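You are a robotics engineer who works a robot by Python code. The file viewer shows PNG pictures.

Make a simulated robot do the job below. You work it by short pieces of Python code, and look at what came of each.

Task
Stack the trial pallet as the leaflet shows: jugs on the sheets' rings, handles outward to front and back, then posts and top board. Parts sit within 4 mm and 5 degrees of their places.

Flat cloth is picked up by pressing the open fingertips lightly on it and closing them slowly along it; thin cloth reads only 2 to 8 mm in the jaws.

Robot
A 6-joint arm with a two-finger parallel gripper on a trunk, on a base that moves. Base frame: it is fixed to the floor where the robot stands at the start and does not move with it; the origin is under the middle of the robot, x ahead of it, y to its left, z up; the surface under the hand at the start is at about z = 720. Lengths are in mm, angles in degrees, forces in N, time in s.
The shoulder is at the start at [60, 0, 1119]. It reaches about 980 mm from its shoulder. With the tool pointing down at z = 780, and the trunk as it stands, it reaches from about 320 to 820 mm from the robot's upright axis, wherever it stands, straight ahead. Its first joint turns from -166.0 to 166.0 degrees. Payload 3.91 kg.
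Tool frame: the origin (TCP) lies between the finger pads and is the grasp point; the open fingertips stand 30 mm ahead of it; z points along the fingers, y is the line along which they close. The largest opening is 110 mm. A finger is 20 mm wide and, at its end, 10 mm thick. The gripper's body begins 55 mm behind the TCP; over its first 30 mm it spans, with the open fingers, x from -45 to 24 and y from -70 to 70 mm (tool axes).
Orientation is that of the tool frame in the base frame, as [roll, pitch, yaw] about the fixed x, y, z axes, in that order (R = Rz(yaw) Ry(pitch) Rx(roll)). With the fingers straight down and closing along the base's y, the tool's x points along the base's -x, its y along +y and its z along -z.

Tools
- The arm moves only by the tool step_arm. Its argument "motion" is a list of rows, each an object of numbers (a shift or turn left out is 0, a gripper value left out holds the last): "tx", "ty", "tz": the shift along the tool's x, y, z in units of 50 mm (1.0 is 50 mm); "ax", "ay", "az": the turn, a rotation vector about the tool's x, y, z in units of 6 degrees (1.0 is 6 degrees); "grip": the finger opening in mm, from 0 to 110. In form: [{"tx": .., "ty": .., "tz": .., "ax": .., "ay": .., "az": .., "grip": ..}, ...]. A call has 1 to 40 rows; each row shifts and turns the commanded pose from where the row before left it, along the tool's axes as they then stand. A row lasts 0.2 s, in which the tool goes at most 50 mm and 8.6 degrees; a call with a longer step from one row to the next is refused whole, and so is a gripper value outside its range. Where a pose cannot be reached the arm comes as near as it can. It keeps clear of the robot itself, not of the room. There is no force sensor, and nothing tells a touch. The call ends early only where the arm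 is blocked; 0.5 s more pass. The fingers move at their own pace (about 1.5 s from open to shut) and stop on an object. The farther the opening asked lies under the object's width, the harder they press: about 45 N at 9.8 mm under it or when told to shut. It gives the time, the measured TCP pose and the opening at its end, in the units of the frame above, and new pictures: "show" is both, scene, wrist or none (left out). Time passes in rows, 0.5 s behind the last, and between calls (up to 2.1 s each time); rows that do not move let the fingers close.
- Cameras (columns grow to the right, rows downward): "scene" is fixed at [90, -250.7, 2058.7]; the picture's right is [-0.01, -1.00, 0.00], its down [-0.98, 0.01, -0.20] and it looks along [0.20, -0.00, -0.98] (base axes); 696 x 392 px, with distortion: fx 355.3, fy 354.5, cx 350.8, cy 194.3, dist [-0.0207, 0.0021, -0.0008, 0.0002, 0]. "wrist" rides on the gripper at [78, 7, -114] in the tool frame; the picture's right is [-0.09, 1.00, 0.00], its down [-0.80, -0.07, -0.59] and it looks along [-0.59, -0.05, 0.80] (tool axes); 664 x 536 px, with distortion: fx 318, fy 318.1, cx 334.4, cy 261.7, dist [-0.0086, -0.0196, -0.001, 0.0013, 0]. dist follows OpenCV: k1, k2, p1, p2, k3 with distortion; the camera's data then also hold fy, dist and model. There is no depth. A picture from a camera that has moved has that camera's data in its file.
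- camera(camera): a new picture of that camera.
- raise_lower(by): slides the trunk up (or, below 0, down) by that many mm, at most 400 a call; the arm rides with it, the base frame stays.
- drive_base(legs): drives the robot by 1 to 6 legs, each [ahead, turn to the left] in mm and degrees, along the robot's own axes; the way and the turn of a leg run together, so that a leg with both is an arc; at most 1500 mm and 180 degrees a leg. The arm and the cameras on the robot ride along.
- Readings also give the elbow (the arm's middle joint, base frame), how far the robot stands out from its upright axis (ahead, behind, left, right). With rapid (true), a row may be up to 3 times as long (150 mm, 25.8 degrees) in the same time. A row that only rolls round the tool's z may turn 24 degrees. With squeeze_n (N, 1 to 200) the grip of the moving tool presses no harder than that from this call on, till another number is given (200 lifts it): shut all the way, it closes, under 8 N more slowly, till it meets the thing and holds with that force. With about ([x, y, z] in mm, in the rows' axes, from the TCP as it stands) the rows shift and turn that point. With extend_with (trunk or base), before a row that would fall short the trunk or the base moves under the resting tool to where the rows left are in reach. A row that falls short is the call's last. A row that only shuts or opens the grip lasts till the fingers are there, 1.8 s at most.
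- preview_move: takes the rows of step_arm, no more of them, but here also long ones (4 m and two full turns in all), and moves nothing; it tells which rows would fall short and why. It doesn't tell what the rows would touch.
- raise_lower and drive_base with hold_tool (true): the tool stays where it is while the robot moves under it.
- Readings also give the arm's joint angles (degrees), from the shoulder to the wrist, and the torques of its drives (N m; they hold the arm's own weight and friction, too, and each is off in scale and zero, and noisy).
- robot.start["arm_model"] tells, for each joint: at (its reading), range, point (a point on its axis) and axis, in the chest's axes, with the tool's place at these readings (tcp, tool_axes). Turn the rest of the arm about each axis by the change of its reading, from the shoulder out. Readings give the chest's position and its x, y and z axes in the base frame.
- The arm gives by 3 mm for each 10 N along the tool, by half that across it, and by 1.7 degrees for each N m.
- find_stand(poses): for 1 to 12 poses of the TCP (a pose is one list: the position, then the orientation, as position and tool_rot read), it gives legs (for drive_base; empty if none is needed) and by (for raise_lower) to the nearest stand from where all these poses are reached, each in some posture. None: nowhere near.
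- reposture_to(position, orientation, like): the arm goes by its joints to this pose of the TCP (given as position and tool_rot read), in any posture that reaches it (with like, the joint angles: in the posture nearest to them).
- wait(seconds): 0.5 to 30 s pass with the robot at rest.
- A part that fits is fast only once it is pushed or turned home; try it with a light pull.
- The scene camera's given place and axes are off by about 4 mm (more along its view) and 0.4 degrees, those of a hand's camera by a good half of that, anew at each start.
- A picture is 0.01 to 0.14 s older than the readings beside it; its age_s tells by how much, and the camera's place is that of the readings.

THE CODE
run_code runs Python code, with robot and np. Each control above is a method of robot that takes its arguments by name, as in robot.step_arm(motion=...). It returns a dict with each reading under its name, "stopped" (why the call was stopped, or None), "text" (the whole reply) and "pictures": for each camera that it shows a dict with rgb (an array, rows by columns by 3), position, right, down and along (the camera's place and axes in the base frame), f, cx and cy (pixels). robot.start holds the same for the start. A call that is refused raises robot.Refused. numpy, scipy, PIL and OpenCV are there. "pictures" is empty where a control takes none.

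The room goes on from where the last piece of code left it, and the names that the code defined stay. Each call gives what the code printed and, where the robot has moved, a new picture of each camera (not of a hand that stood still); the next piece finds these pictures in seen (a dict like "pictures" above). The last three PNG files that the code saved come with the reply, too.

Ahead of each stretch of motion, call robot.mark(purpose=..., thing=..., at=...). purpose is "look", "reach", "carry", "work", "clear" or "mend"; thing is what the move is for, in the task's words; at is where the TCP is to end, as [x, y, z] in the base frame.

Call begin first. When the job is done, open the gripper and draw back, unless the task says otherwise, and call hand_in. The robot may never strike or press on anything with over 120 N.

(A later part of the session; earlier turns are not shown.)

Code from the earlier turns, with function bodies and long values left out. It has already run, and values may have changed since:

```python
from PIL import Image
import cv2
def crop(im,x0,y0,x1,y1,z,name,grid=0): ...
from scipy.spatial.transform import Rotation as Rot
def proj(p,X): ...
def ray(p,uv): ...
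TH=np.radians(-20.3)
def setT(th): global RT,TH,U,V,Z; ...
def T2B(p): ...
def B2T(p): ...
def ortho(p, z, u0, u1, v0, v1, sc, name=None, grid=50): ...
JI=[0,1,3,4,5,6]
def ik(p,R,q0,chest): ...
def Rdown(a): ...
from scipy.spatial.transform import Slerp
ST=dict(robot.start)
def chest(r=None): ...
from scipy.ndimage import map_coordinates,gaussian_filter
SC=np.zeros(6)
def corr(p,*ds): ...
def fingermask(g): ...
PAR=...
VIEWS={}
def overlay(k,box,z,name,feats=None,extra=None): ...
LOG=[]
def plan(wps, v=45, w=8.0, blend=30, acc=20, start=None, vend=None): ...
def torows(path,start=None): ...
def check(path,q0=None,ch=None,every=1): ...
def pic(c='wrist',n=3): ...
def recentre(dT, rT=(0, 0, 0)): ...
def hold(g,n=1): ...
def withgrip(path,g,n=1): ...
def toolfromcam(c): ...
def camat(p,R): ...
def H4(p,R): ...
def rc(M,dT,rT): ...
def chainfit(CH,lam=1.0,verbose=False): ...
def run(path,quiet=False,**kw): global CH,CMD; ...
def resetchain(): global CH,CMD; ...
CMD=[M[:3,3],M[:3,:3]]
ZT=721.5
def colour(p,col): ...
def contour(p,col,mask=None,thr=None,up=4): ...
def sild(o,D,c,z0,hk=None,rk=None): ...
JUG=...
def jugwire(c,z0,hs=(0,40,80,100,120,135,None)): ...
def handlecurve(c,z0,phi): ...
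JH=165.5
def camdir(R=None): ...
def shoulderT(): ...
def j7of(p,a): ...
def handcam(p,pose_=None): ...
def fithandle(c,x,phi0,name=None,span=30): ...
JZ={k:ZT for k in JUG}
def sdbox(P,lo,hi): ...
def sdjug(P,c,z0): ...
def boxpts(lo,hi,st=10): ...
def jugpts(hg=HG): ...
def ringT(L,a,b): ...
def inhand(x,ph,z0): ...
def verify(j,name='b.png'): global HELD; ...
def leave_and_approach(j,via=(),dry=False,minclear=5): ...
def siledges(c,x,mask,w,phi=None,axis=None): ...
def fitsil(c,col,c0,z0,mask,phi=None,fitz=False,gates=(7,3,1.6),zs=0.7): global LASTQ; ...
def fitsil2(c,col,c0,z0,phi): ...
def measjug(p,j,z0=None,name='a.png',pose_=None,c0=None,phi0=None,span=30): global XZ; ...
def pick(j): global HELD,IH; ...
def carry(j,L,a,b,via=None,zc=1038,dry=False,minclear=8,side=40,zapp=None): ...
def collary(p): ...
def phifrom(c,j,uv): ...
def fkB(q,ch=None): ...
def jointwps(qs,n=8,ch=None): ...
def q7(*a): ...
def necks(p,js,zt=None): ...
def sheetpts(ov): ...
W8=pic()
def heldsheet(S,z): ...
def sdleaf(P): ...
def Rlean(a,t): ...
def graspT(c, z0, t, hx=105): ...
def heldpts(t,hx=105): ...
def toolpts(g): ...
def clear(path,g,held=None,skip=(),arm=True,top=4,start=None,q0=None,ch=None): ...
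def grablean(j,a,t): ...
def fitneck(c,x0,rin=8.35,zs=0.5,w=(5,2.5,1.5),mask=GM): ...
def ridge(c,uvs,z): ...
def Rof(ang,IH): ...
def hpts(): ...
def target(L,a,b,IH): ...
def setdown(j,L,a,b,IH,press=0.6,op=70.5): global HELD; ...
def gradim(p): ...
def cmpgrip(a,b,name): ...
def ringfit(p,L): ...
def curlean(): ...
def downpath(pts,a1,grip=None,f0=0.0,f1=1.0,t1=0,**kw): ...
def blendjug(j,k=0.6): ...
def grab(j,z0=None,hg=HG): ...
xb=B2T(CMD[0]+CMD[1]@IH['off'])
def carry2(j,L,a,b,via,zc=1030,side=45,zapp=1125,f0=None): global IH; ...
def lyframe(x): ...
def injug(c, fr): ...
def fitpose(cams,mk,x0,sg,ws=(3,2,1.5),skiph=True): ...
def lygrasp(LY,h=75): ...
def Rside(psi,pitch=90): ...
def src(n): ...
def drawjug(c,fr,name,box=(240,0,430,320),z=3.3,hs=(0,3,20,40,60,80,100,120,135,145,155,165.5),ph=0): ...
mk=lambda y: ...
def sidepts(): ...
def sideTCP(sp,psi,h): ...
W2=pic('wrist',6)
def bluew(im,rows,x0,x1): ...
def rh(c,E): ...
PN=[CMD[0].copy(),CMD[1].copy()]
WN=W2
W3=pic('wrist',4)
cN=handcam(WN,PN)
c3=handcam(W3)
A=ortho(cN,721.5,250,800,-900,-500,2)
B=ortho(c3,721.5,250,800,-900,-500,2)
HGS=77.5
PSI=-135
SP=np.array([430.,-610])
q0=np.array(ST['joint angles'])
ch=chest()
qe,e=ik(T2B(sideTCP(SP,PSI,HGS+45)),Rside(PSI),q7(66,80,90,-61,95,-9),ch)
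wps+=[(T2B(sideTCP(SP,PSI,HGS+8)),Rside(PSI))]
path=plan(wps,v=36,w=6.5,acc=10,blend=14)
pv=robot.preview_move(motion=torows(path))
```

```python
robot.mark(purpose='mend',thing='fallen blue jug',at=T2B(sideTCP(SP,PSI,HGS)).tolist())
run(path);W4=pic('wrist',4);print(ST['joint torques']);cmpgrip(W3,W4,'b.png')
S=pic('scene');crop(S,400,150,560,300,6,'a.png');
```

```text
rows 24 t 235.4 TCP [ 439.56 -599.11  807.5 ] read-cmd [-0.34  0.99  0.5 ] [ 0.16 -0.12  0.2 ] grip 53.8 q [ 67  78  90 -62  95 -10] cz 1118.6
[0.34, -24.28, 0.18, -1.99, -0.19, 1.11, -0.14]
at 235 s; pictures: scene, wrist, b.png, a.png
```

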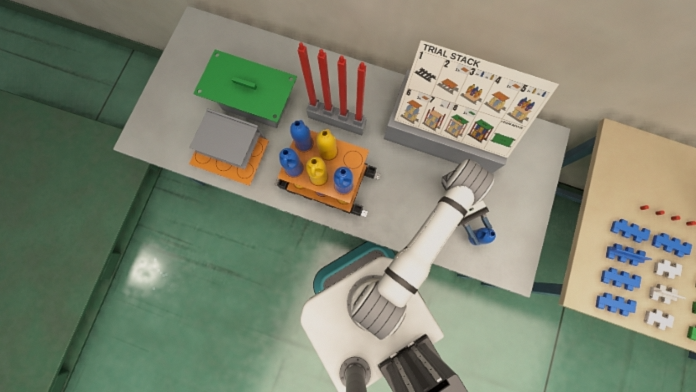

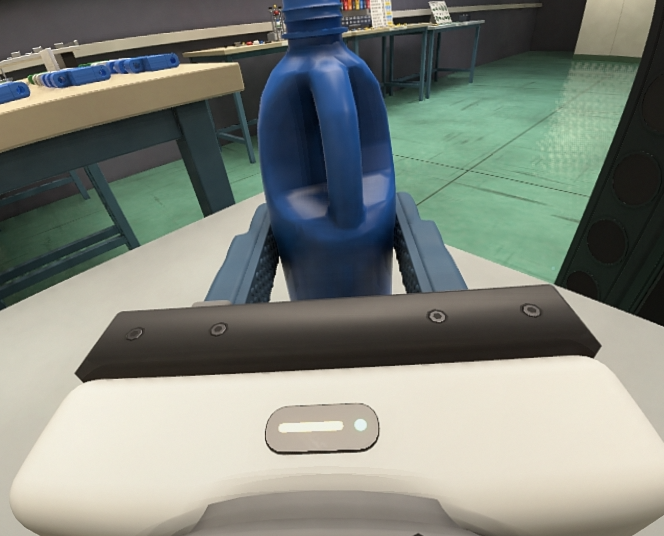

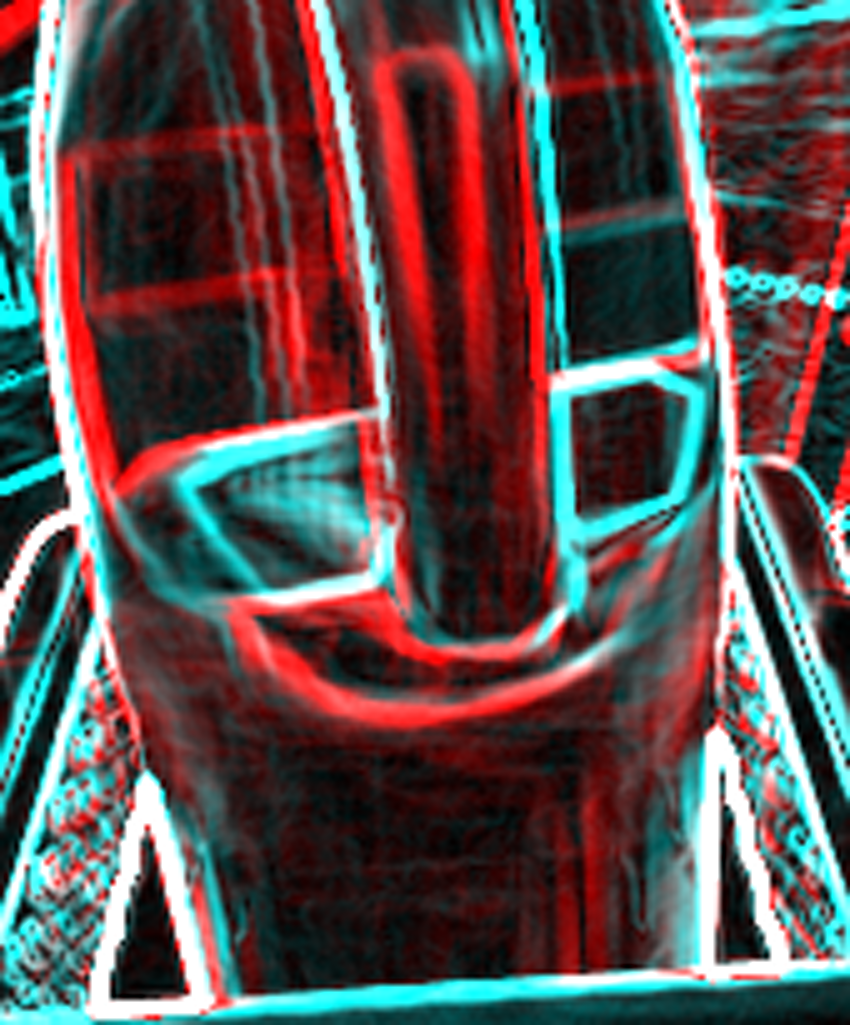

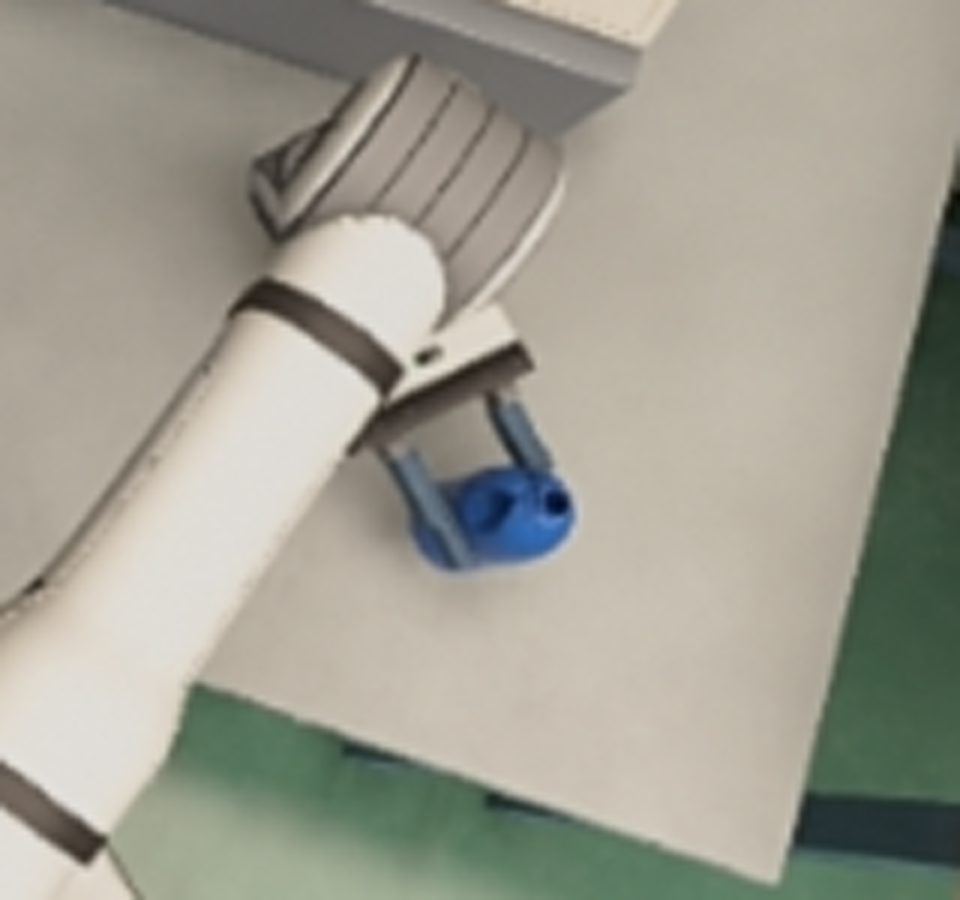

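```python
def neckT(S,c,z):
    cs=corr(S,SC);o=ortho(cs,z,c[0]-20,c[0]+20,c[1]-20,c[1]+20,4).astype(float)[:159,:159];I=gaussian_filter(o[...,2],2)
    lo=I.min();hi=np.median(I);w=np.clip((lo+0.45*(hi-lo))-I,0,None);yy,xx=np.mgrid[:159,:159];i0=np.unravel_index(I.argmin(),I.shape);w*=np.hypot(yy-i0[0],xx-i0[1])<40
    return np.array([c[0]+20-((w*yy).sum()/w.sum()+.5)/4,c[1]+20-((w*xx).sum()/w.sum()+.5)/4])
nk=neckT(S,SP,ZT+8+JH-2);print(nk,nk-SP, 'along hand',(nk-SP)@B2T(CMD[1][:,2])[:2])
assert np.linalg.norm(nk-SP)<12
pt=T2B(sideTCP(SP,PSI,HGS-0.3));path=plan([(pt,Rside(PSI))],v=5,acc=4,blend=1)
run(withgrip(path,86));W5=pic('wrist',4);print(ST['joint torques'])
S=pic('scene');nk=neckT(S,SP,ZT+JH-2);print(nk)
```

```text
[ 430.76 -611.19] [ 0.76 -1.19] along hand 0.3059094013438802
  rows 4 t 236.9 TCP [ 438.93 -599.45  798.2 ] read-cmd [-0.97  0.65 -0.5 ] [-0.  0.  0.] grip 85.9 q [ 67  80  89 -62  95 -10] cz 1118.6
[0.07, -24.25, 0.25, -2.11, -0.14, 1.16, -0.13]
[ 448.36 -603.21]
at 237 s; pictures: scene, wrist
```

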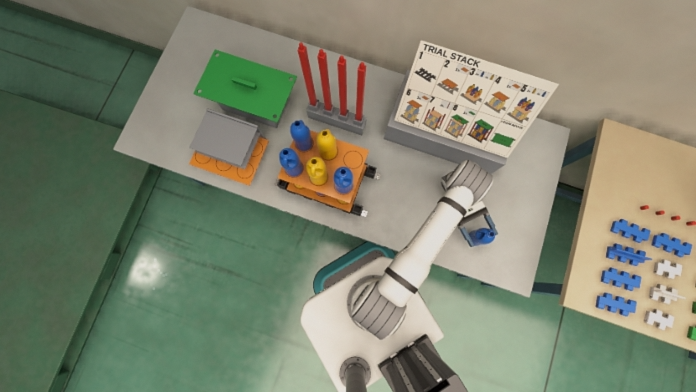

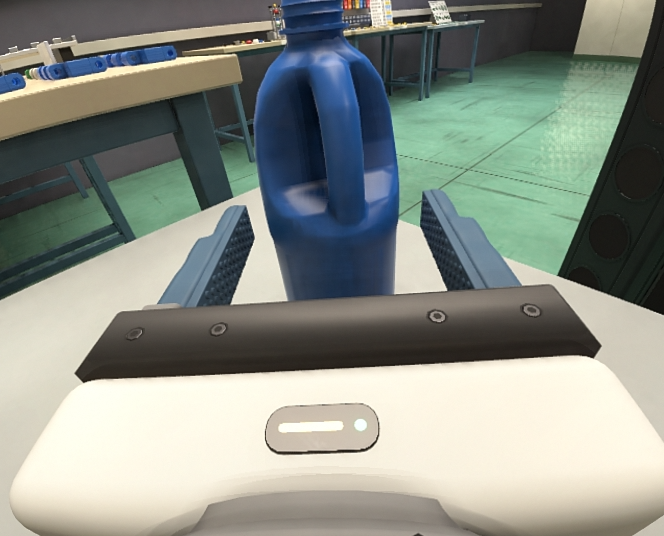

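```python
c5=handcam(W5);mk=lambda y:(np.array([y[0],y[1],ZT]),np.eye(3))
y,n,e=fitpose([(c5,fingermask(86))],mk,np.r_[SP],np.array([50,50.]),ws=(6,3,2),skiph=False);print(y,n,e)
ph=fithandle(c5,np.r_[y,ZT],PSI+180+14,'b.png');print(ph)
a=drawjug(c5,mk(y),'a.png',box=(200,0,470,320),z=3,ph=ph[0])
im=crop(S,460,215,510,260,16,'c.png');uv=(proj(corr(S,SC),jugwire(y,ZT,(6,None)))-[460,215]+.5)*16
for q_ in uv:cv2.circle(im,(int(q_[0]),int(q_[1])),2,(255,0,0),-1)
Image.fromarray(im).save('c.png')
```

```text
[ 433.02 -605.98] [211] 0.32
(np.float64(60.25), np.float64(6.400000000000001), np.float64(7.668800924635082))
at 237 s; pictures: b.png, a.png, c.png
```

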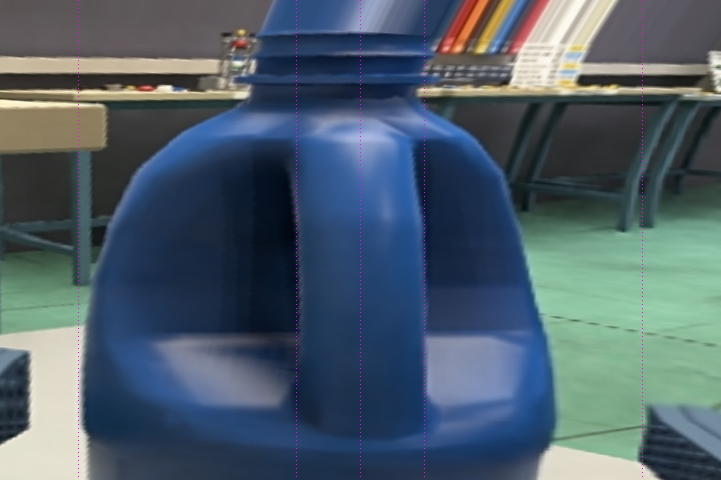

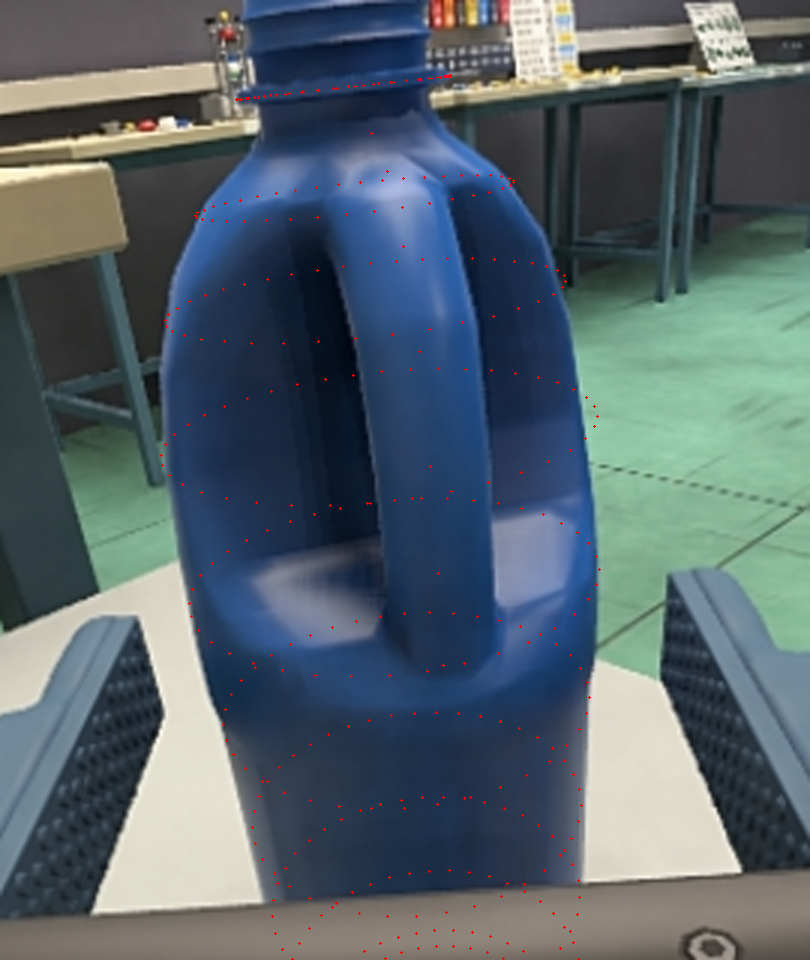

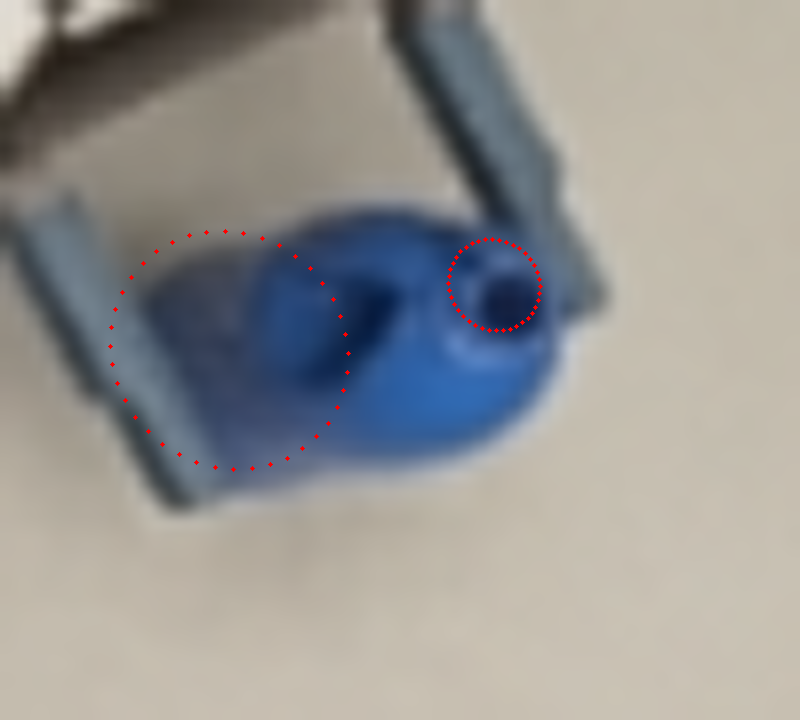

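```python
JUG['B5']=np.array([430.8,-609.0,60.5]);JZ['B5']=ZT;cj=JUG['B5'][:2];A1=60.5-180
def retime(wps,v=40,w=8,jm=11,acc=0.3,start=None,q0=None,ch=None):
    # wps dense; limit speed by shift, turn and joint steps
    st=start or CMD;ch=ch or chest();q=np.array(q0 if q0 is not None else ST['joint angles'],float);q,_=ik(st[0],st[1],q,ch);P=[st[0]];Rs=[st[1]];G=[None];L=[]
    for a in wps:
        q2,_=ik(a[0],a[1],q,ch);L.append(max(np.linalg.norm(a[0]-P[-1])/v,np.degrees(Rot.from_matrix(Rs[-1].T@a[1]).magnitude())/w,np.abs(q2-q).max()/jm,1e-4));q=q2;P.append(a[0]);Rs.append(a[1]);G.append(a[2] if len(a)>2 else None)
    S=np.r_[0,np.cumsum(L)];P=np.array(P);sl=Slerp(S,Rot.from_matrix(Rs));n=1
    while True:
        i=np.arange(n);sp=np.minimum(np.minimum(1,acc*(i+1)),acc*0.8+acc*(n-1-i))
        if sp.sum()>=S[-1]:break
        n+=1
    ss=np.minimum(np.cumsum(sp)*S[-1]/sp.sum(),S[-1]);ss[-1]=S[-1]
    return [(np.array([np.interp(s_,S,P[:,k]) for k in range(3)]),sl(s_).as_matrix(),G[min(np.searchsorted(S,s_),len(G)-1)]) for s_ in ss]
p0=B2T(CMD[0]);wps=[]
for s_ in np.linspace(0,1,61)[1:]:
    sm=s_*s_*(3-2*s_);R=Rside(PSI+(A1-PSI)*sm,90*(1-s_));h=p0[2]-ZT+(160-(p0[2]-ZT))*np.sin(np.pi/2*min(1,s_*1.3))
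    wps.append((T2B(np.r_[p0[:2]+(cj-p0[:2])*s_,ZT+h]),R))
path=retime(wps,jm=12);check(path);o=clear(path,86,top=6)
print(robot.preview_move(motion=torows(path))['text'][:200])
```

```text
check True rows 17 min [  67.   37.   91.  -62.   22. -102.] max [ 93.  78. 121.  -0.  93. -10.] end [  93.   37.  120.   -0.   23. -102.] maxstep [ 3.  6.  5. 10.  7. 11.] 0.0
clear [(13.8, 'fing', 'B5', 8.0), (28.6, 'body', 'B5', 3.5), (31.2, 'wrist', 'table', 0.5), (35.3, 'body', 'table', 0.5), (44.0, 'j7', 'table', 0.5), (47.2, 'fore', 'table', 0.5)]
every row is in reach
at 237 s; pictures: scene, wrist
```

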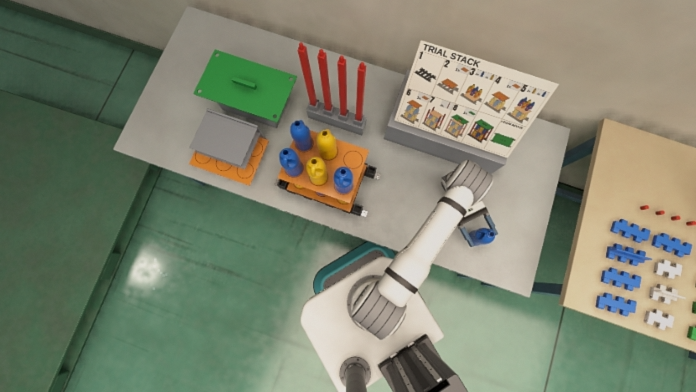

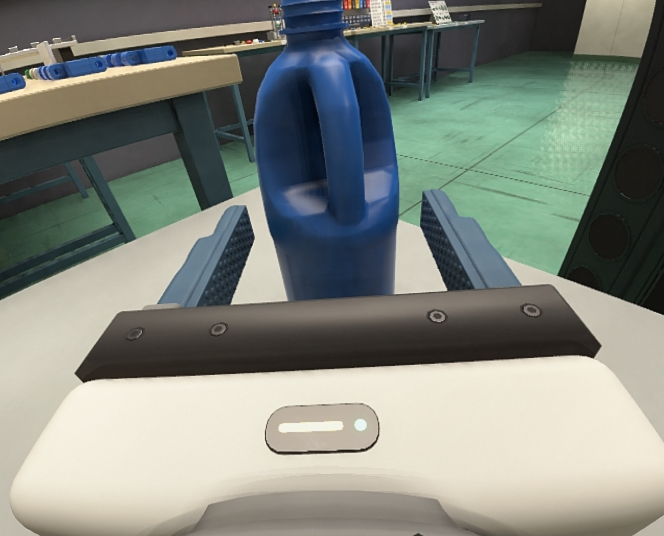

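```python
robot.mark(purpose='mend',thing='blue jug, new grip from above',at=T2B(np.r_[cj,ZT+115]).tolist())
run(path);W6=pic('wrist',4);c6=handcam(W6)
x,n,e=fitsil(c6,'B',cj,ZT-0.8,fingermask(86),None);print(x,n,e)
print(fitneck(c6,np.r_[cj,ZT],7.8,0.5))
drawjug(c6,(np.r_[x[:2],ZT],np.eye(3)),'a.png',box=(230,60,440,310),z=4,ph=60.5,hs=(6,80,100,120,135,165.5));
```

```text
rows 17 t 240.7 TCP [ 431.93 -607.91  881.1 ] read-cmd [ 1.13  1.09 -0.4 ] [-0.09  0.05 -0.1 ] grip 85.9 q [  92   38  120    0   22 -102] cz 1118.6
[ 429.26 -609.6   720.7 ] 155 0.2665496042430995
(array([ 425.68, -614.8 ,  733.35]), 46, 0.14)
at 241 s; pictures: scene, wrist, a.png
```

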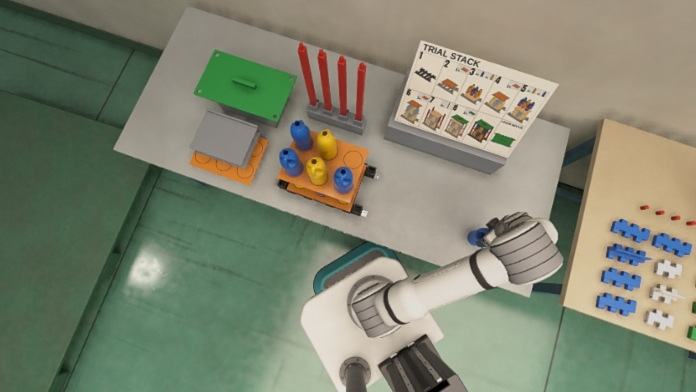

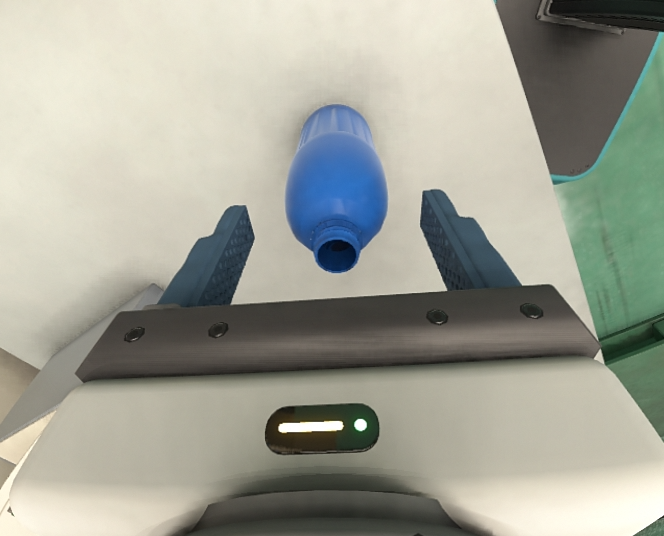

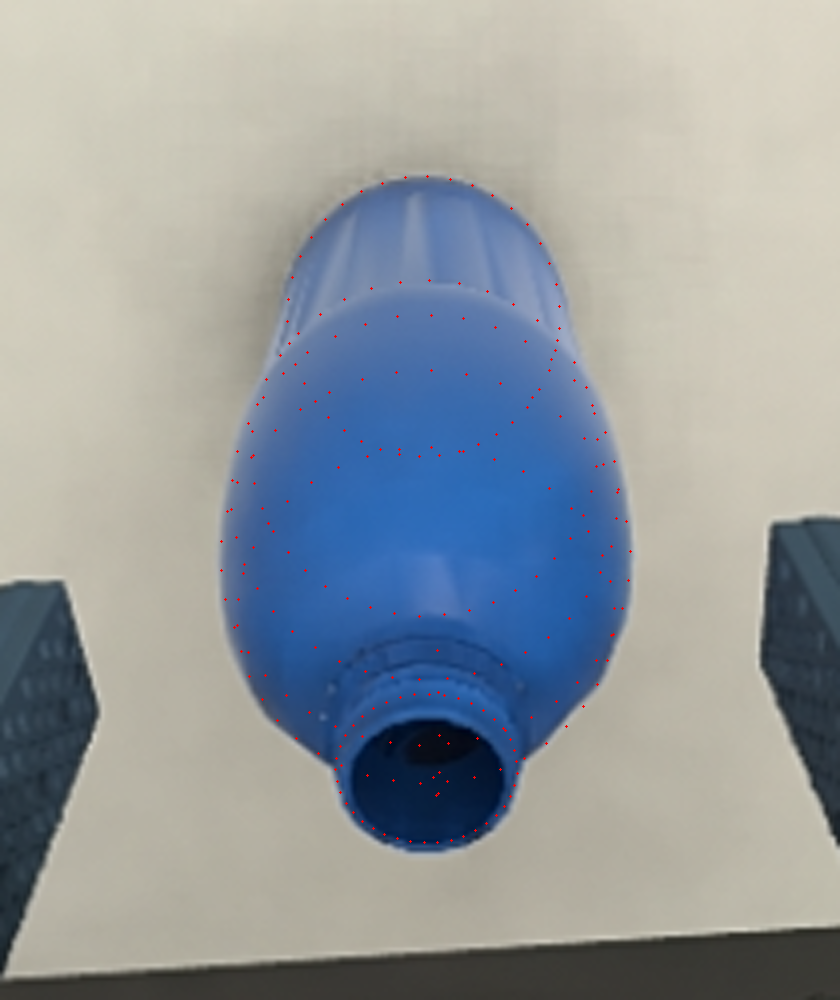

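```python
xj=x[:2].copy()
# lateral centre of the jug in the side picture, from neck and lower body
def midoff(c,rows,cen,thr):
    im=gaussian_filter(c['rgb'].astype(float),(0.5,0.5,0));o=[]
    for yy in rows:
        f=(im[yy,:,2]-im[yy,:,0])/(im[yy].sum(-1)+30);idx=np.where(f[262:402]>thr)[0]+262
        from scipy.ndimage import label
        lb,n=label(f[262:402]>thr);k=lb[60];idx=np.where(lb==k)[0]+262;l,r=idx[0]-.5,idx[-1]+.5
        D=B2T(ray(c,np.array([[l,yy],[r,yy]])))[:,:2];D/=np.linalg.norm(D,axis=1)[:,None];m=D.sum(0);m/=np.linalg.norm(m);O=B2T(c['position'])[:2]
        o.append((yy,l,r,np.cross(np.r_[m,0],np.r_[cen-O,0])[2]))
    return np.array(o)
mo=midoff(c5,[36,38,40,42,255,265,275,285,292],xj,0.1);print(mo)
lat=np.median(mo[:,3]);O=B2T(c5['position'])[:2];m=(xj-O)/np.linalg.norm(xj-O);nl=np.array([-m[1],m[0]])
for l_ in (0,lat,mo[:4,3].mean(),mo[4:,3].mean()):print(round(l_,2),fithandle(c5,np.r_[xj-nl*l_,ZT],60,None,12))
print(ridge(c6,np.array([[230+265/4-.5,60+712/4-.5],[230+603/4-.5,60+680/4-.5]]),ZT+137)+90)
```

```text
[[ 36.   286.5  343.5   -0.25]
 [ 38.   287.5  347.5    0.52]
 [ 40.   287.5  347.5    0.45]
 [ 42.   287.5  349.5    0.72]
 [255.   284.5  388.5   -0.25]
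 [265.   288.5  388.5    0.22]
 [275.   289.5  386.5   -0.54]
 [285.   291.5  388.5   -0.03]
 [292.   293.5  388.5    0.12]]
0 (np.float64(59.75), np.float64(6.800000000000002), np.float64(7.444901299661009))
0.12 (np.float64(59.5), np.float64(6.800000000000002), np.float64(7.426299511904173))
0.36 (np.float64(59.0), np.float64(6.800000000000002), np.float64(7.374364348233112))
-0.1 (np.float64(60.0), np.float64(6.800000000000002), np.float64(7.471259120008234))
241.8192503153372
at 241 s; pictures: none, as the robot has not moved
```

```python
JUG['B5']=np.r_[xj,60.5];R=Rdown(60.5-180);hg=116
path=plan([(T2B(np.r_[xj,ZT+hg+15]),R),(T2B(np.r_[xj,ZT+hg]),R)],v=20,acc=10,blend=5);assert check(path)[0]
robot.mark(purpose='reach',thing='blue jug',at=T2B(np.r_[xj,ZT+hg]).tolist())
run(withgrip(path,0),squeeze_n=25)
W7=pic('wrist',4);c7=handcam(W7)
x,n,e=fitsil(c7,'B',xj,ZT-0.8,fingermask(ST['grip_width']),None);print(x,n,e)
drawjug(c7,(np.r_[x[:2],ZT],np.eye(3)),'a.png',box=(230,60,440,310),z=4,ph=60.5,hs=(6,80,100,120,135,165.5));
```

```text
check True rows 4 min [  93.   38.  119.   -0.   17. -102.] max [  93.   43.  120.   -0.   22. -102.] end [  93.   43.  119.   -0.   17. -102.] maxstep [0. 2. 0. 0. 2. 0.] 0.0
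  rows 5 t 244.0 TCP [ 428.48 -608.65  836.2 ] read-cmd [-0.78  0.95 -1.3 ] [-0.09  0.05 -0.1 ] grip 53.6 q [  93   43  119    0   17 -102] cz 1118.6
[ 428.91 -609.21  720.7 ] 82 0.21926285329612227
at 244 s; pictures: scene, wrist, a.png
```

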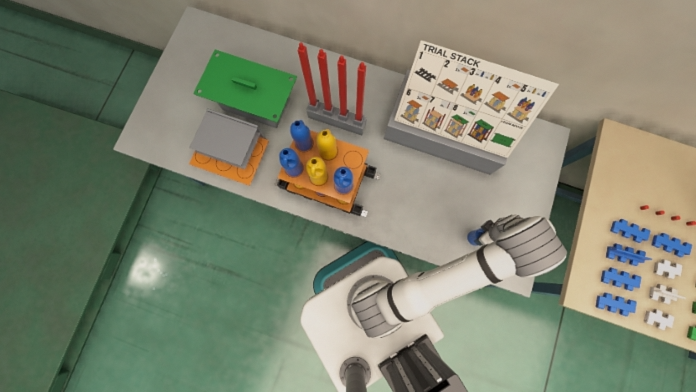

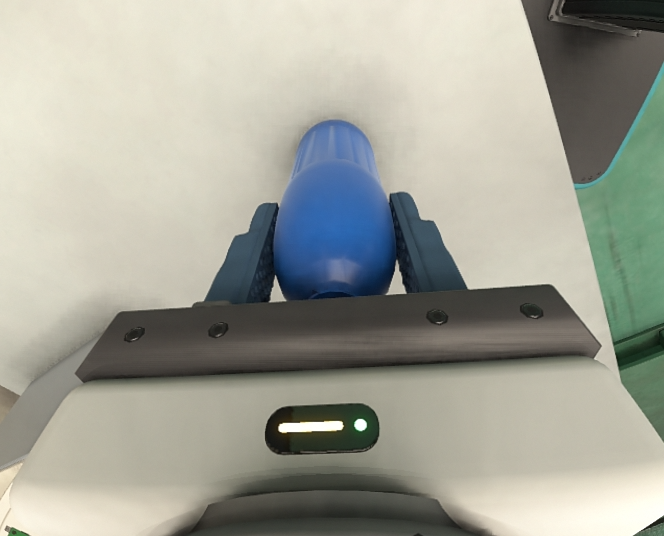

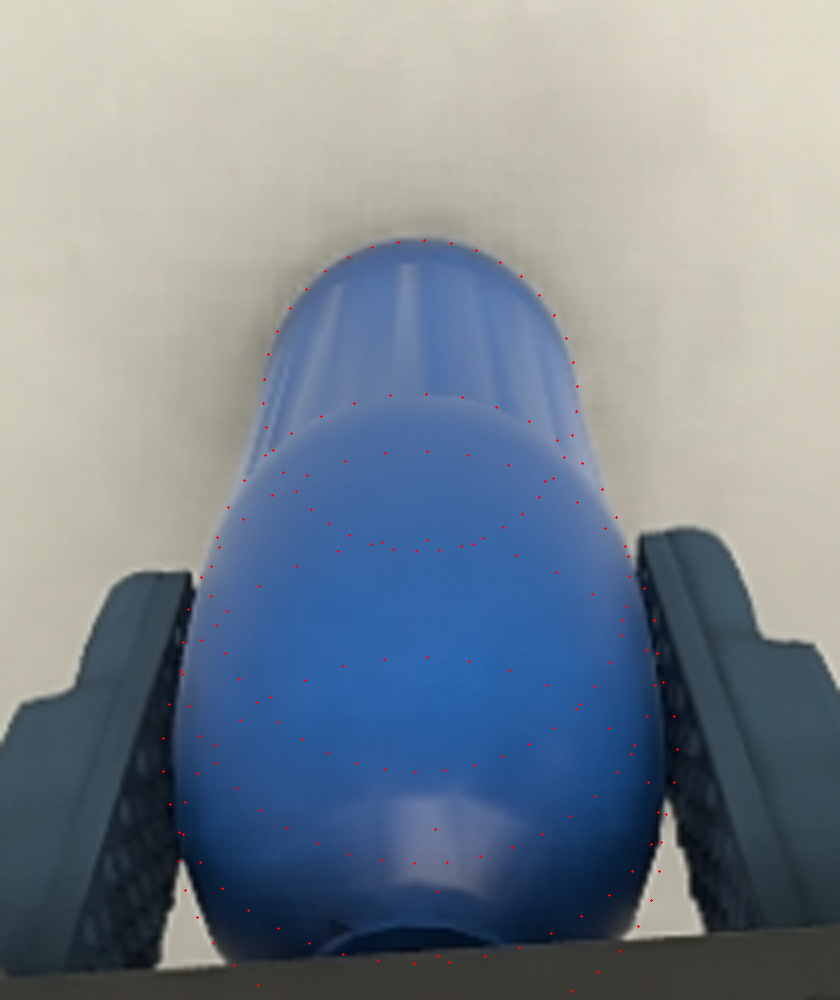

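```python
IH=inhand(x,60.5,ZT-0.8);HELD='B5';print(IH)
tg,ang=target('L2',1,-1,IH);print(tg,ang)
p0=B2T(CMD[0]);d=tg[:2]-p0[:2];d/=np.linalg.norm(d)
pts=[(p0[0],p0[1],p0[2]+50),tuple(np.r_[p0[:2]+d*60,960]),(480,-260,1105),(tg[0],tg[1]-50,1118),(tg[0],tg[1],tg[2]+45),(tg[0],tg[1],tg[2]+9)]
Ln=np.linalg.norm(np.diff(np.vstack([p0,pts]),axis=0),axis=1).sum()
path=downpath(pts,ang,None,70/Ln,1-110/Ln,v=38,w=6,acc=9,blend=25)
ok=check(path)[0];o=clear(path,54,jugpts(),skip=('B5','table','pallet'),top=8);print(len(path),camdir(path[-1][1]))
assert ok and o[0][0]>8
robot.mark(purpose='carry',thing='blue jug',at=T2B(tg).tolist())
run(path);W8=pic('wrist',4);cmpgrip(W7,W8,'b.png');assert ST['grip_width']>50
ringfit(W8,'L2');xb=B2T(CMD[0]+CMD[1]@IH['off']);c8=handcam(W8);x8,n,e=fitsil2(c8,'B',xb,xb[2],None)
print('bottom',xb,'seen',x8,n,round(e,2),'ring',ringT('hd',1,-1)[0],ringT('L2',1,-1))
overlay(c8,(180,0,480,310),3.3,'c.png',['ringhd'],jugwire(xb,xb[2],(6,)))
```

```text
{'off': array([ -0.12,   0.29, 116.59]), 'dphi': np.float64(-179.9924959524447)}
[ 499.13  -96.62 1054.3 ] 180.31158688279527
check True rows 22 min [  23.    6.  113.   -0.   18. -102.] max [ 93.  42. 130.  -0.  54.  28.] end [ 23.  18. 115.  -0.  48.  28.] maxstep [ 5.  5.  3.  0.  3. 10.] 0.0
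clear [(6.8, 'held', 'L2', 22.0), (16.0, 'fing', 'Y1', 21.0), (18.6, 'held', 'Y2', 22.0), (24.4, 'body', 'Y1', 22.0), (29.7, 'held', 'Y1', 21.0), (35.3, 'held', 'B2', 21.0), (43.5, 'held', 'B1', 22.0), (48.5, 'held', 'Y4', 22.0)]
22 -179.68841311720473
Traceback (most recent call last):
  File "code111", line 9, in <module>
    assert ok and o[0][0]>8
           ^^^^^^^^^^^^^^^^
AssertionError
at 244 s; pictures: none, as the robot has not moved
```

```python
robot.mark(purpose='carry',thing='blue jug',at=T2B(tg).tolist())
run(path);W8=pic('wrist',4);cmpgrip(W7,W8,'b.png');assert ST['grip_width']>50
ringfit(W8,'L2');xb=B2T(CMD[0]+CMD[1]@IH['off']);c8=handcam(W8);x8,n,e=fitsil2(c8,'B',xb,xb[2],None)
print('bottom',xb,'seen',x8,n,round(e,2),'ring',ringT('hd',1,-1)[0],ringT('L2',1,-1))
overlay(c8,(180,0,480,310),3.3,'c.png',['ringhd'],jugwire(xb,xb[2],(6,)))
```

```text
rows 22 t 248.8 TCP [ 498.81  -96.65 1062.6 ] read-cmd [-0.32 -0.03 -0.7 ] [ 0.   -0.2  -0.21] grip 53.5 q [ 23  18 115   0  48  28] cz 1118.6
hdu=453.56(0.18) hdv=-10.01(0.19) hdz=937.92(0.57) hdyaw=0.51(0.10)
[('tmp', 'ringhd', 35, 0.08)]
bottom [499.27 -96.31 946.5 ] seen [499.45 -96.55 946.5 ] 80 0.16 ring [500.32 -95.59 937.92] (array([499.64, -95.88, 937.71]), array([498.85, -96.79, 937.71]))
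at 249 s; pictures: scene, wrist, b.png, c.png
```

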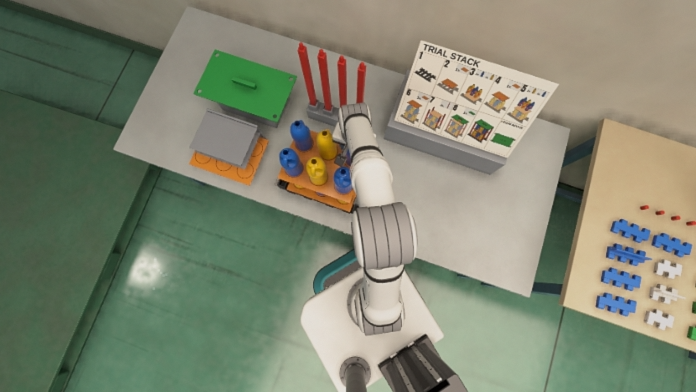

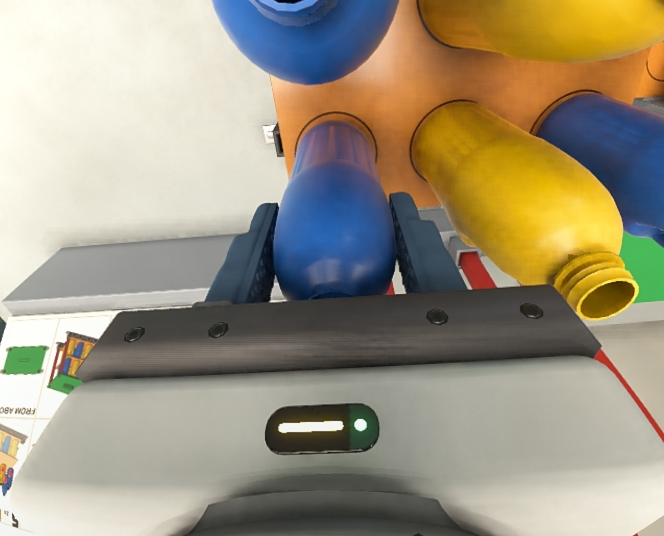

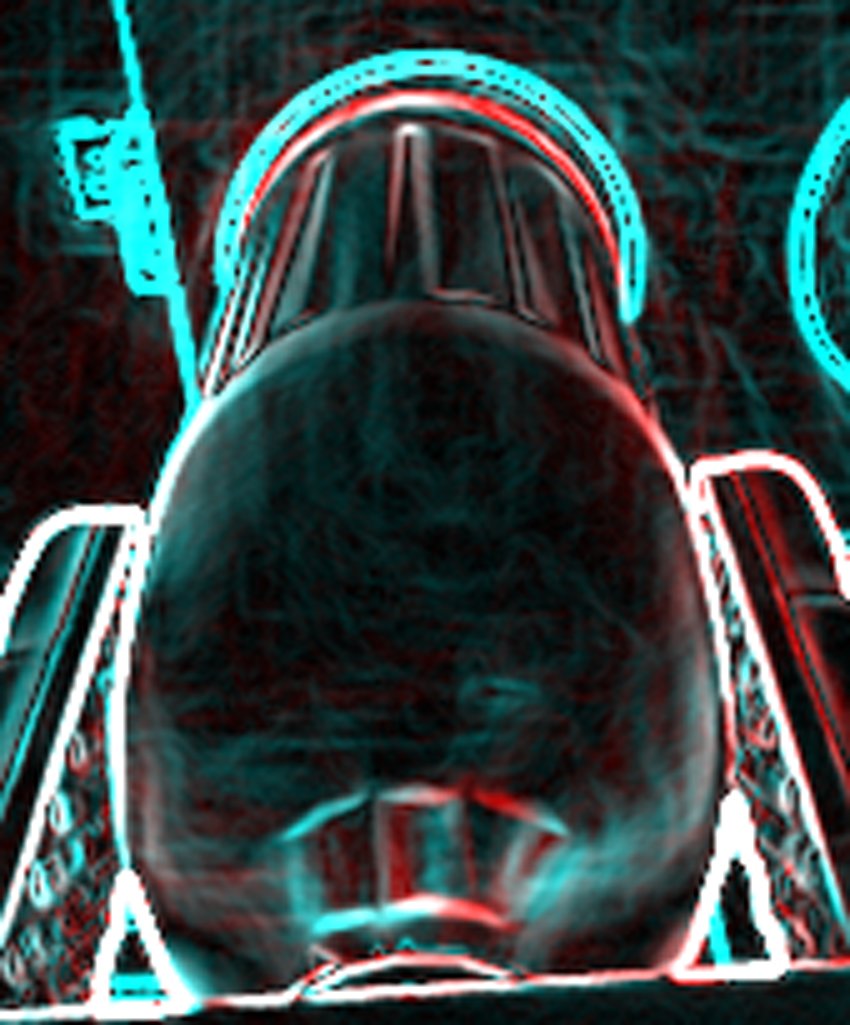

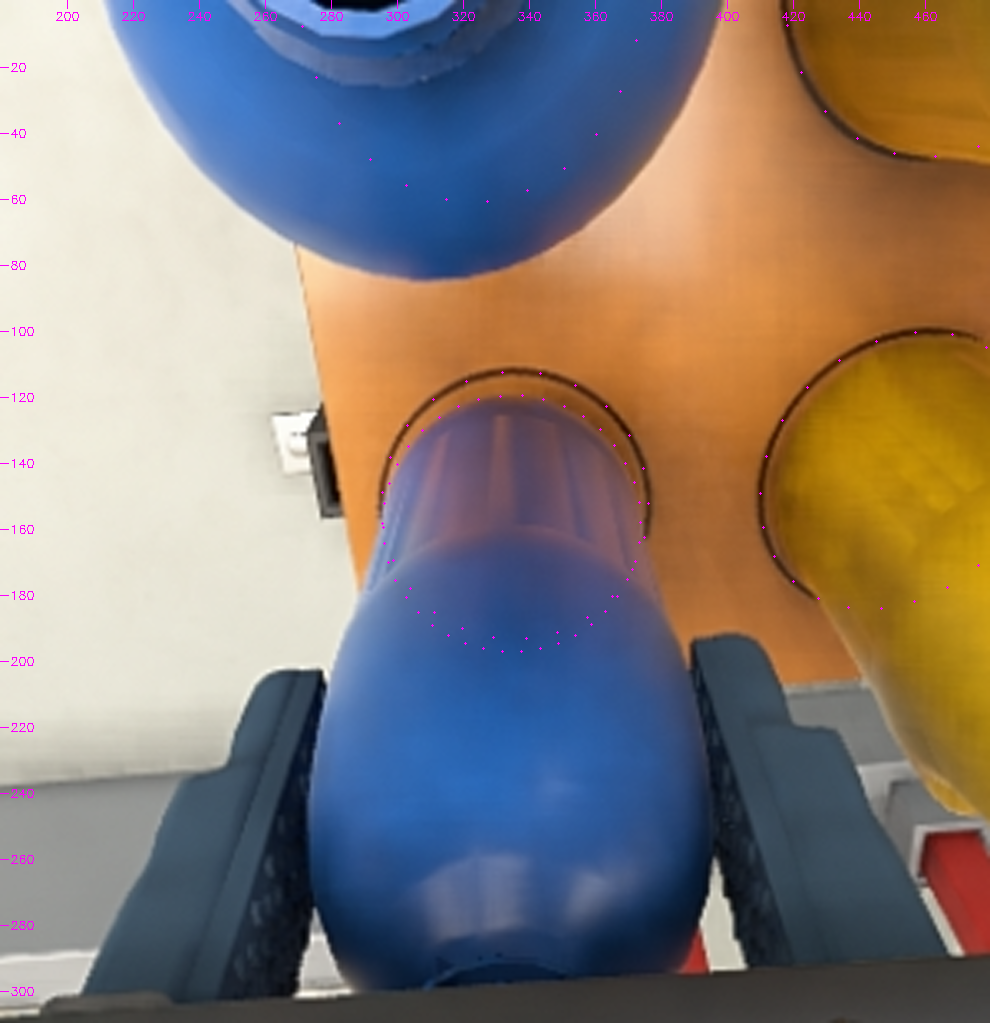

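```python
IH=dict(off=CMD[1].T@(T2B((x8+xb)/2)-CMD[0]),dphi=-180.0)
setdown('B5','L2',1,-1,IH)
W9=pic('wrist',4);HELD=None;ringfit(W9,'L2');r=ringT('hd',1,-1)[0];c9=handcam(W9);x9,n,e=fitsil2(c9,'B',r,r[2],None);print('off ring',(x9-r)[:2],n,e)
overlay(c9,(180,0,480,310),3.3,'c.png',['ringhd'],jugwire(x9,x9[2],(6,)))
```

```text
correction [ 0.65  0.33 -8.59] 0.24
  rows 4 t 250.0 TCP [ 500.37  -95.96 1051.9 ] read-cmd [ 0.65  0.25 -2.01] [ 0.1  -0.1  -0.14] grip 70.4 q [ 23  18 115   0  46  27] cz 1118.6
hdu=452.93(0.17) hdv=-9.91(0.18) hdz=937.40(0.51) hdyaw=0.46(0.10)
[('tmp', 'ringhd', 36, 0.06)]
off ring [ 0.12 -0.26] 132 0.19882343839254446
at 250 s; pictures: scene, wrist, c.png
```

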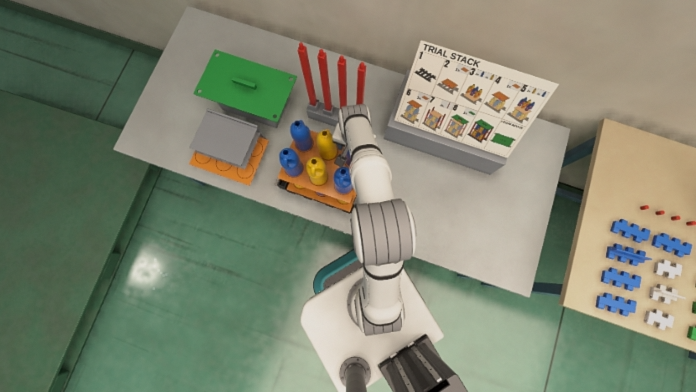

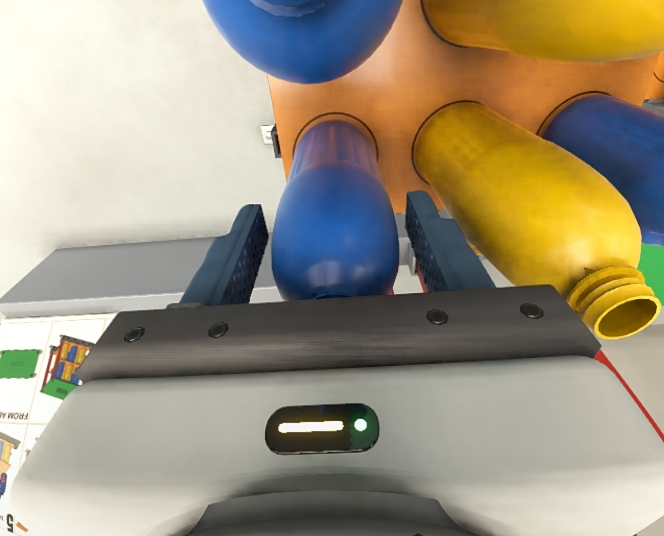

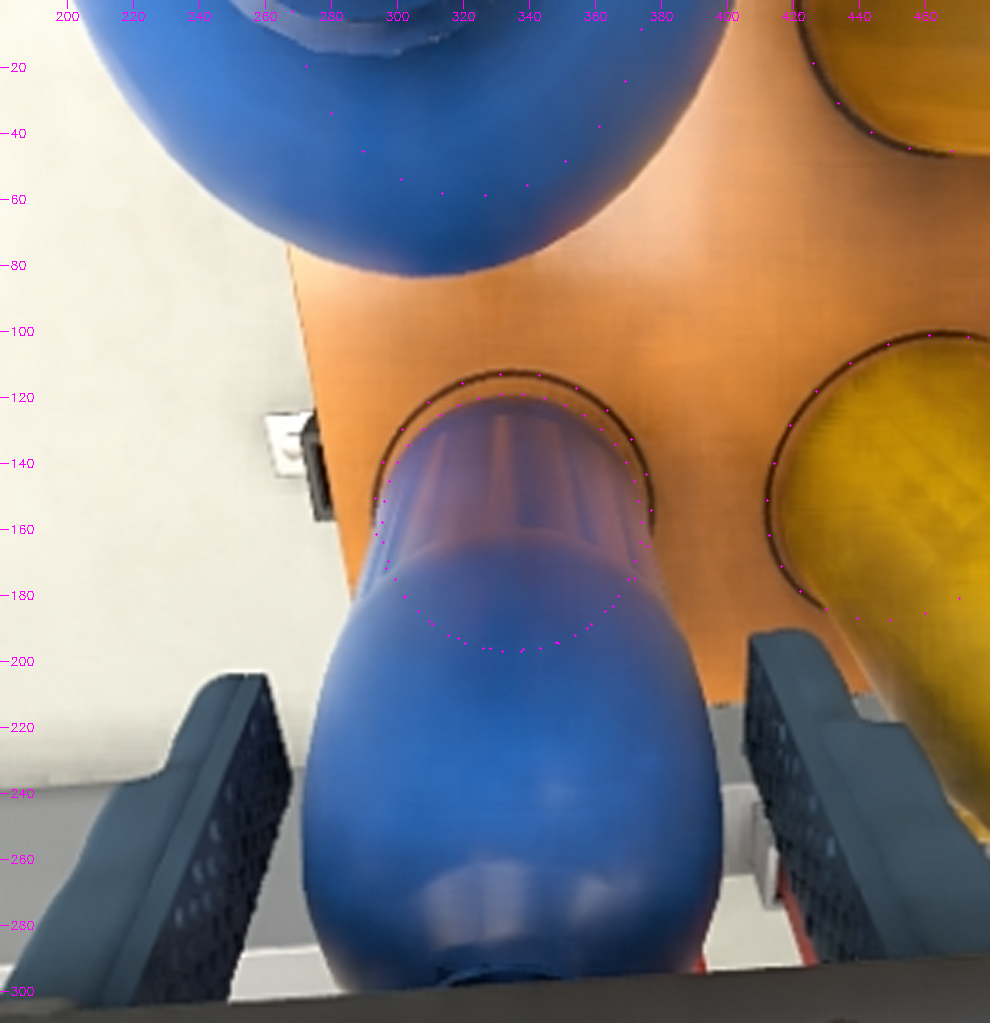

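```python
for l in LOG:
    r=l[5];R=l[2]
    if abs(R[2,2])<0.7 or l[0]<60:
        b=r['robot x, y, heading'];print(l[0],B2T(l[1]).round(1),'z',B2T(R[:,2]).round(3),'q',np.round(r['joint angles'])[JI].astype(int),'cz',r['chest position'][2],'base',B2T([b[0],b[1],0])[:2].round(),round(b[2]-np.degrees(TH)),'g',r['grip_width'],l[3].round(1))
print({k:round(float(v),2) for k,v in PAR.items()})
print(list(VIEWS.keys()));print(ST['stands out'],ST['trunk travel left (down, up)'])
```

```text
12.2 [255. 373. 965.] z [ 1.    0.01 -0.  ] q [-43  73  62 -87  92  45] cz 1118.6 base [  60. -352.] 51 g 28.4 [-1.  -0.7  0.7]
13.6 [272.  374.  862.5] z [ 1.    0.01 -0.  ] q [-42  86  51 -88  91  47] cz 1118.6 base [  60. -352.] 51 g 28.4 [-1.8  0.3  1.2]
15.8 [317.  373.3 862.4] z [1.   0.01 0.  ] q [-38  86  51 -91  89  47] cz 1118.6 base [  60. -352.] 51 g 2.0 [ 1.5  0.2 -0.2]
19.4 [353.6 -11.4 794.3] z [ 1.    0.01 -0.08] q [ -29   78  123 -101   90  111] cz 1118.6 base [  60. -352.] 51 g 2.0 [ 0.9 -0.8 -1.3]
20.9 [353.2 -11.2 783.1] z [ 1.    0.01 -0.08] q [ -29   79  122 -101   90  111] cz 1118.6 base [  60. -352.] 51 g 39.8 [ 1.4 -0.3 -1.3]
24.1 [ 470. -120. 1010.] z [ 0.5  -0.25 -0.83] q [  9  18 134 -68  34  65] cz 1118.6 base [  60. -352.] 51 g 79.7 [ 0.8 -1.3 -2.1]
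26.9 [ 465. -495. 1080.] z [-0.  0. -1.] q [ 78  11 120   0  48 -18] cz 1118.6 base [  60. -352.] 51 g 79.7 [ 3.2 -1.8 -1. ]
31.5 [ 359.6 -662.6  932. ] z [ 0.  0. -1.] q [104  30 122   0  28 105] cz 1118.6 base [  60. -352.] 51 g 79.7 [-0.1  1.2  1.6]
35.2 [ 359.8 -663.6  841.5] z [ 0.  0. -1.] q [104  42 121   0  17 108] cz 1118.6 base [  60. -352.] 51 g 54.0 [ 0.4 -0.9  0.6]
41.4 [406.1  75.  897.7] z [ 0.  0. -1.] q [  0  39 112   0  29  50] cz 1118.6 base [  60. -352.] 51 g 54.0 [0.6 1.  0.7]
42.7 [407.1  75.3 888. ] z [ 0.  0. -1.] q [  0  40 112   0  28  50] cz 1118.6 base [  60. -352.] 51 g 73.2 [-0.5 -0.2 -0.5]
46.4 [ 413.3 -342.1  932. ] z [ 0.  0. -1.] q [ 57  20 142   0  17  78] cz 1118.6 base [  60. -352.] 51 g 80.0 [ 1.6 -0.1  1.4]
50.1 [ 413.9 -341.5  841.5] z [ 0.  0. -1.] q [ 57  37 141   2   2  86] cz 1118.6 base [  60. -352.] 51 g 54.3 [0.2 1.1 1.4]
54.4 [407.6 -11.3 897.8] z [ 0.  0. -1.] q [  7  34 124   0  22  42] cz 1118.6 base [  60. -352.] 51 g 54.3 [-0.2 -0.5 -1.1]
55.6 [408.3 -10.5 888.6] z [ 0.  0. -1.] q [  7  35 123   0  22  43] cz 1118.5 base [  60. -352.] 51 g 73.0 [-0.3  0.7 -0.1]
120.5 [275.  373.8 815.2] z [ 1.  0. -0.] q [-42  94  43 -88  91  46] cz 1118.6 base [  60. -352.] 51 g 26.3 [-0.9 -2.4 -0.9]
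122.4 [312.  374.3 814.7] z [ 1.  0. -0.] q [-38  94  42 -91  89  46] cz 1118.6 base [  60. -352.] 51 g 1.6 [0.3 0.2 0.8]
127.3 [347.5 -10.8 945. ] z [ 1.    0.01 -0.  ] q [-31  56 138 -99  92 104] cz 1118.6 base [  60. -352.] 51 g 1.6 [-2.4  0.2 -1.4]
128.3 [348.5 -10.2 935.4] z [1.   0.01 0.  ] q [-30  57 137 -99  92 104] cz 1118.6 base [  60. -352.] 51 g 13.7 [0.3 1.1 0.3]
235.4 [ 439.9 -600.1  807. ] z [-0.71 -0.71 -0.  ] q [ 67  78  90 -62  95 -10] cz 1118.6 base [  59. -352.] 51 g 53.8 [-0.3  1.   0.5]
236.9 [ 439.9 -600.1  798.7] z [-0.71 -0.71 -0.  ] q [ 67  80  89 -62  95 -10] cz 1118.6 base [  59. -352.] 51 g 85.9 [-1.   0.6 -0.5]
{'pu': 452.33, 'pv': -11.07, 'pz': 766.07, 'pyaw': 0.35, 'sL': 100.92, 'a1': 43.07, 'a2': 109.82, 'sw': 15.38, 'su': 79.77, 'sv': 148.0, 'so': 15.91, 'si': 11.5, 'sz': 7.9, 'hu': 94.85, 'hv': 125.15, 'ru': 46.02, 'rv': 86.01, 'rr': 30.46, 's1u': 417.04, 's1v': 373.95, 's1z': 863.32, 's1yaw': 0.26, 's2u': 417.21, 's2v': 373.96, 's2z': 816.13, 's2yaw': 0.22, 's3u': 417.14, 's3v': 373.93, 's3z': 769.05, 's3yaw': 0.23, 'bu': 652.46, 'bv': 375.43, 'bz': 873.66, 'byaw': 0.28, 'bhu': 96.58, 'bhv': 165.34, 'bhr': 7.18, 'hdu': 452.93, 'hdv': -9.91, 'hdz': 937.4, 'hdyaw': 0.46, 'L1u': 452.12, 'L1v': -11.34, 'L1z': 768.76, 'L1yaw': 0.06, 'L2u': 453.2, 'L2v': -10.11, 'L2z': 937.71, 'L2yaw': 0.29}
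['W0', 'W1', 'S0', 'S1', 'W2', 'S2', 'W3', 'Wg', 'W4', 'W5', 'W6', 'W10', 'S9']
[539.0, 260.0, 263.0, 263.0] [-544.0, 66.0]
at 250 s; pictures: none, as the robot has not moved
```

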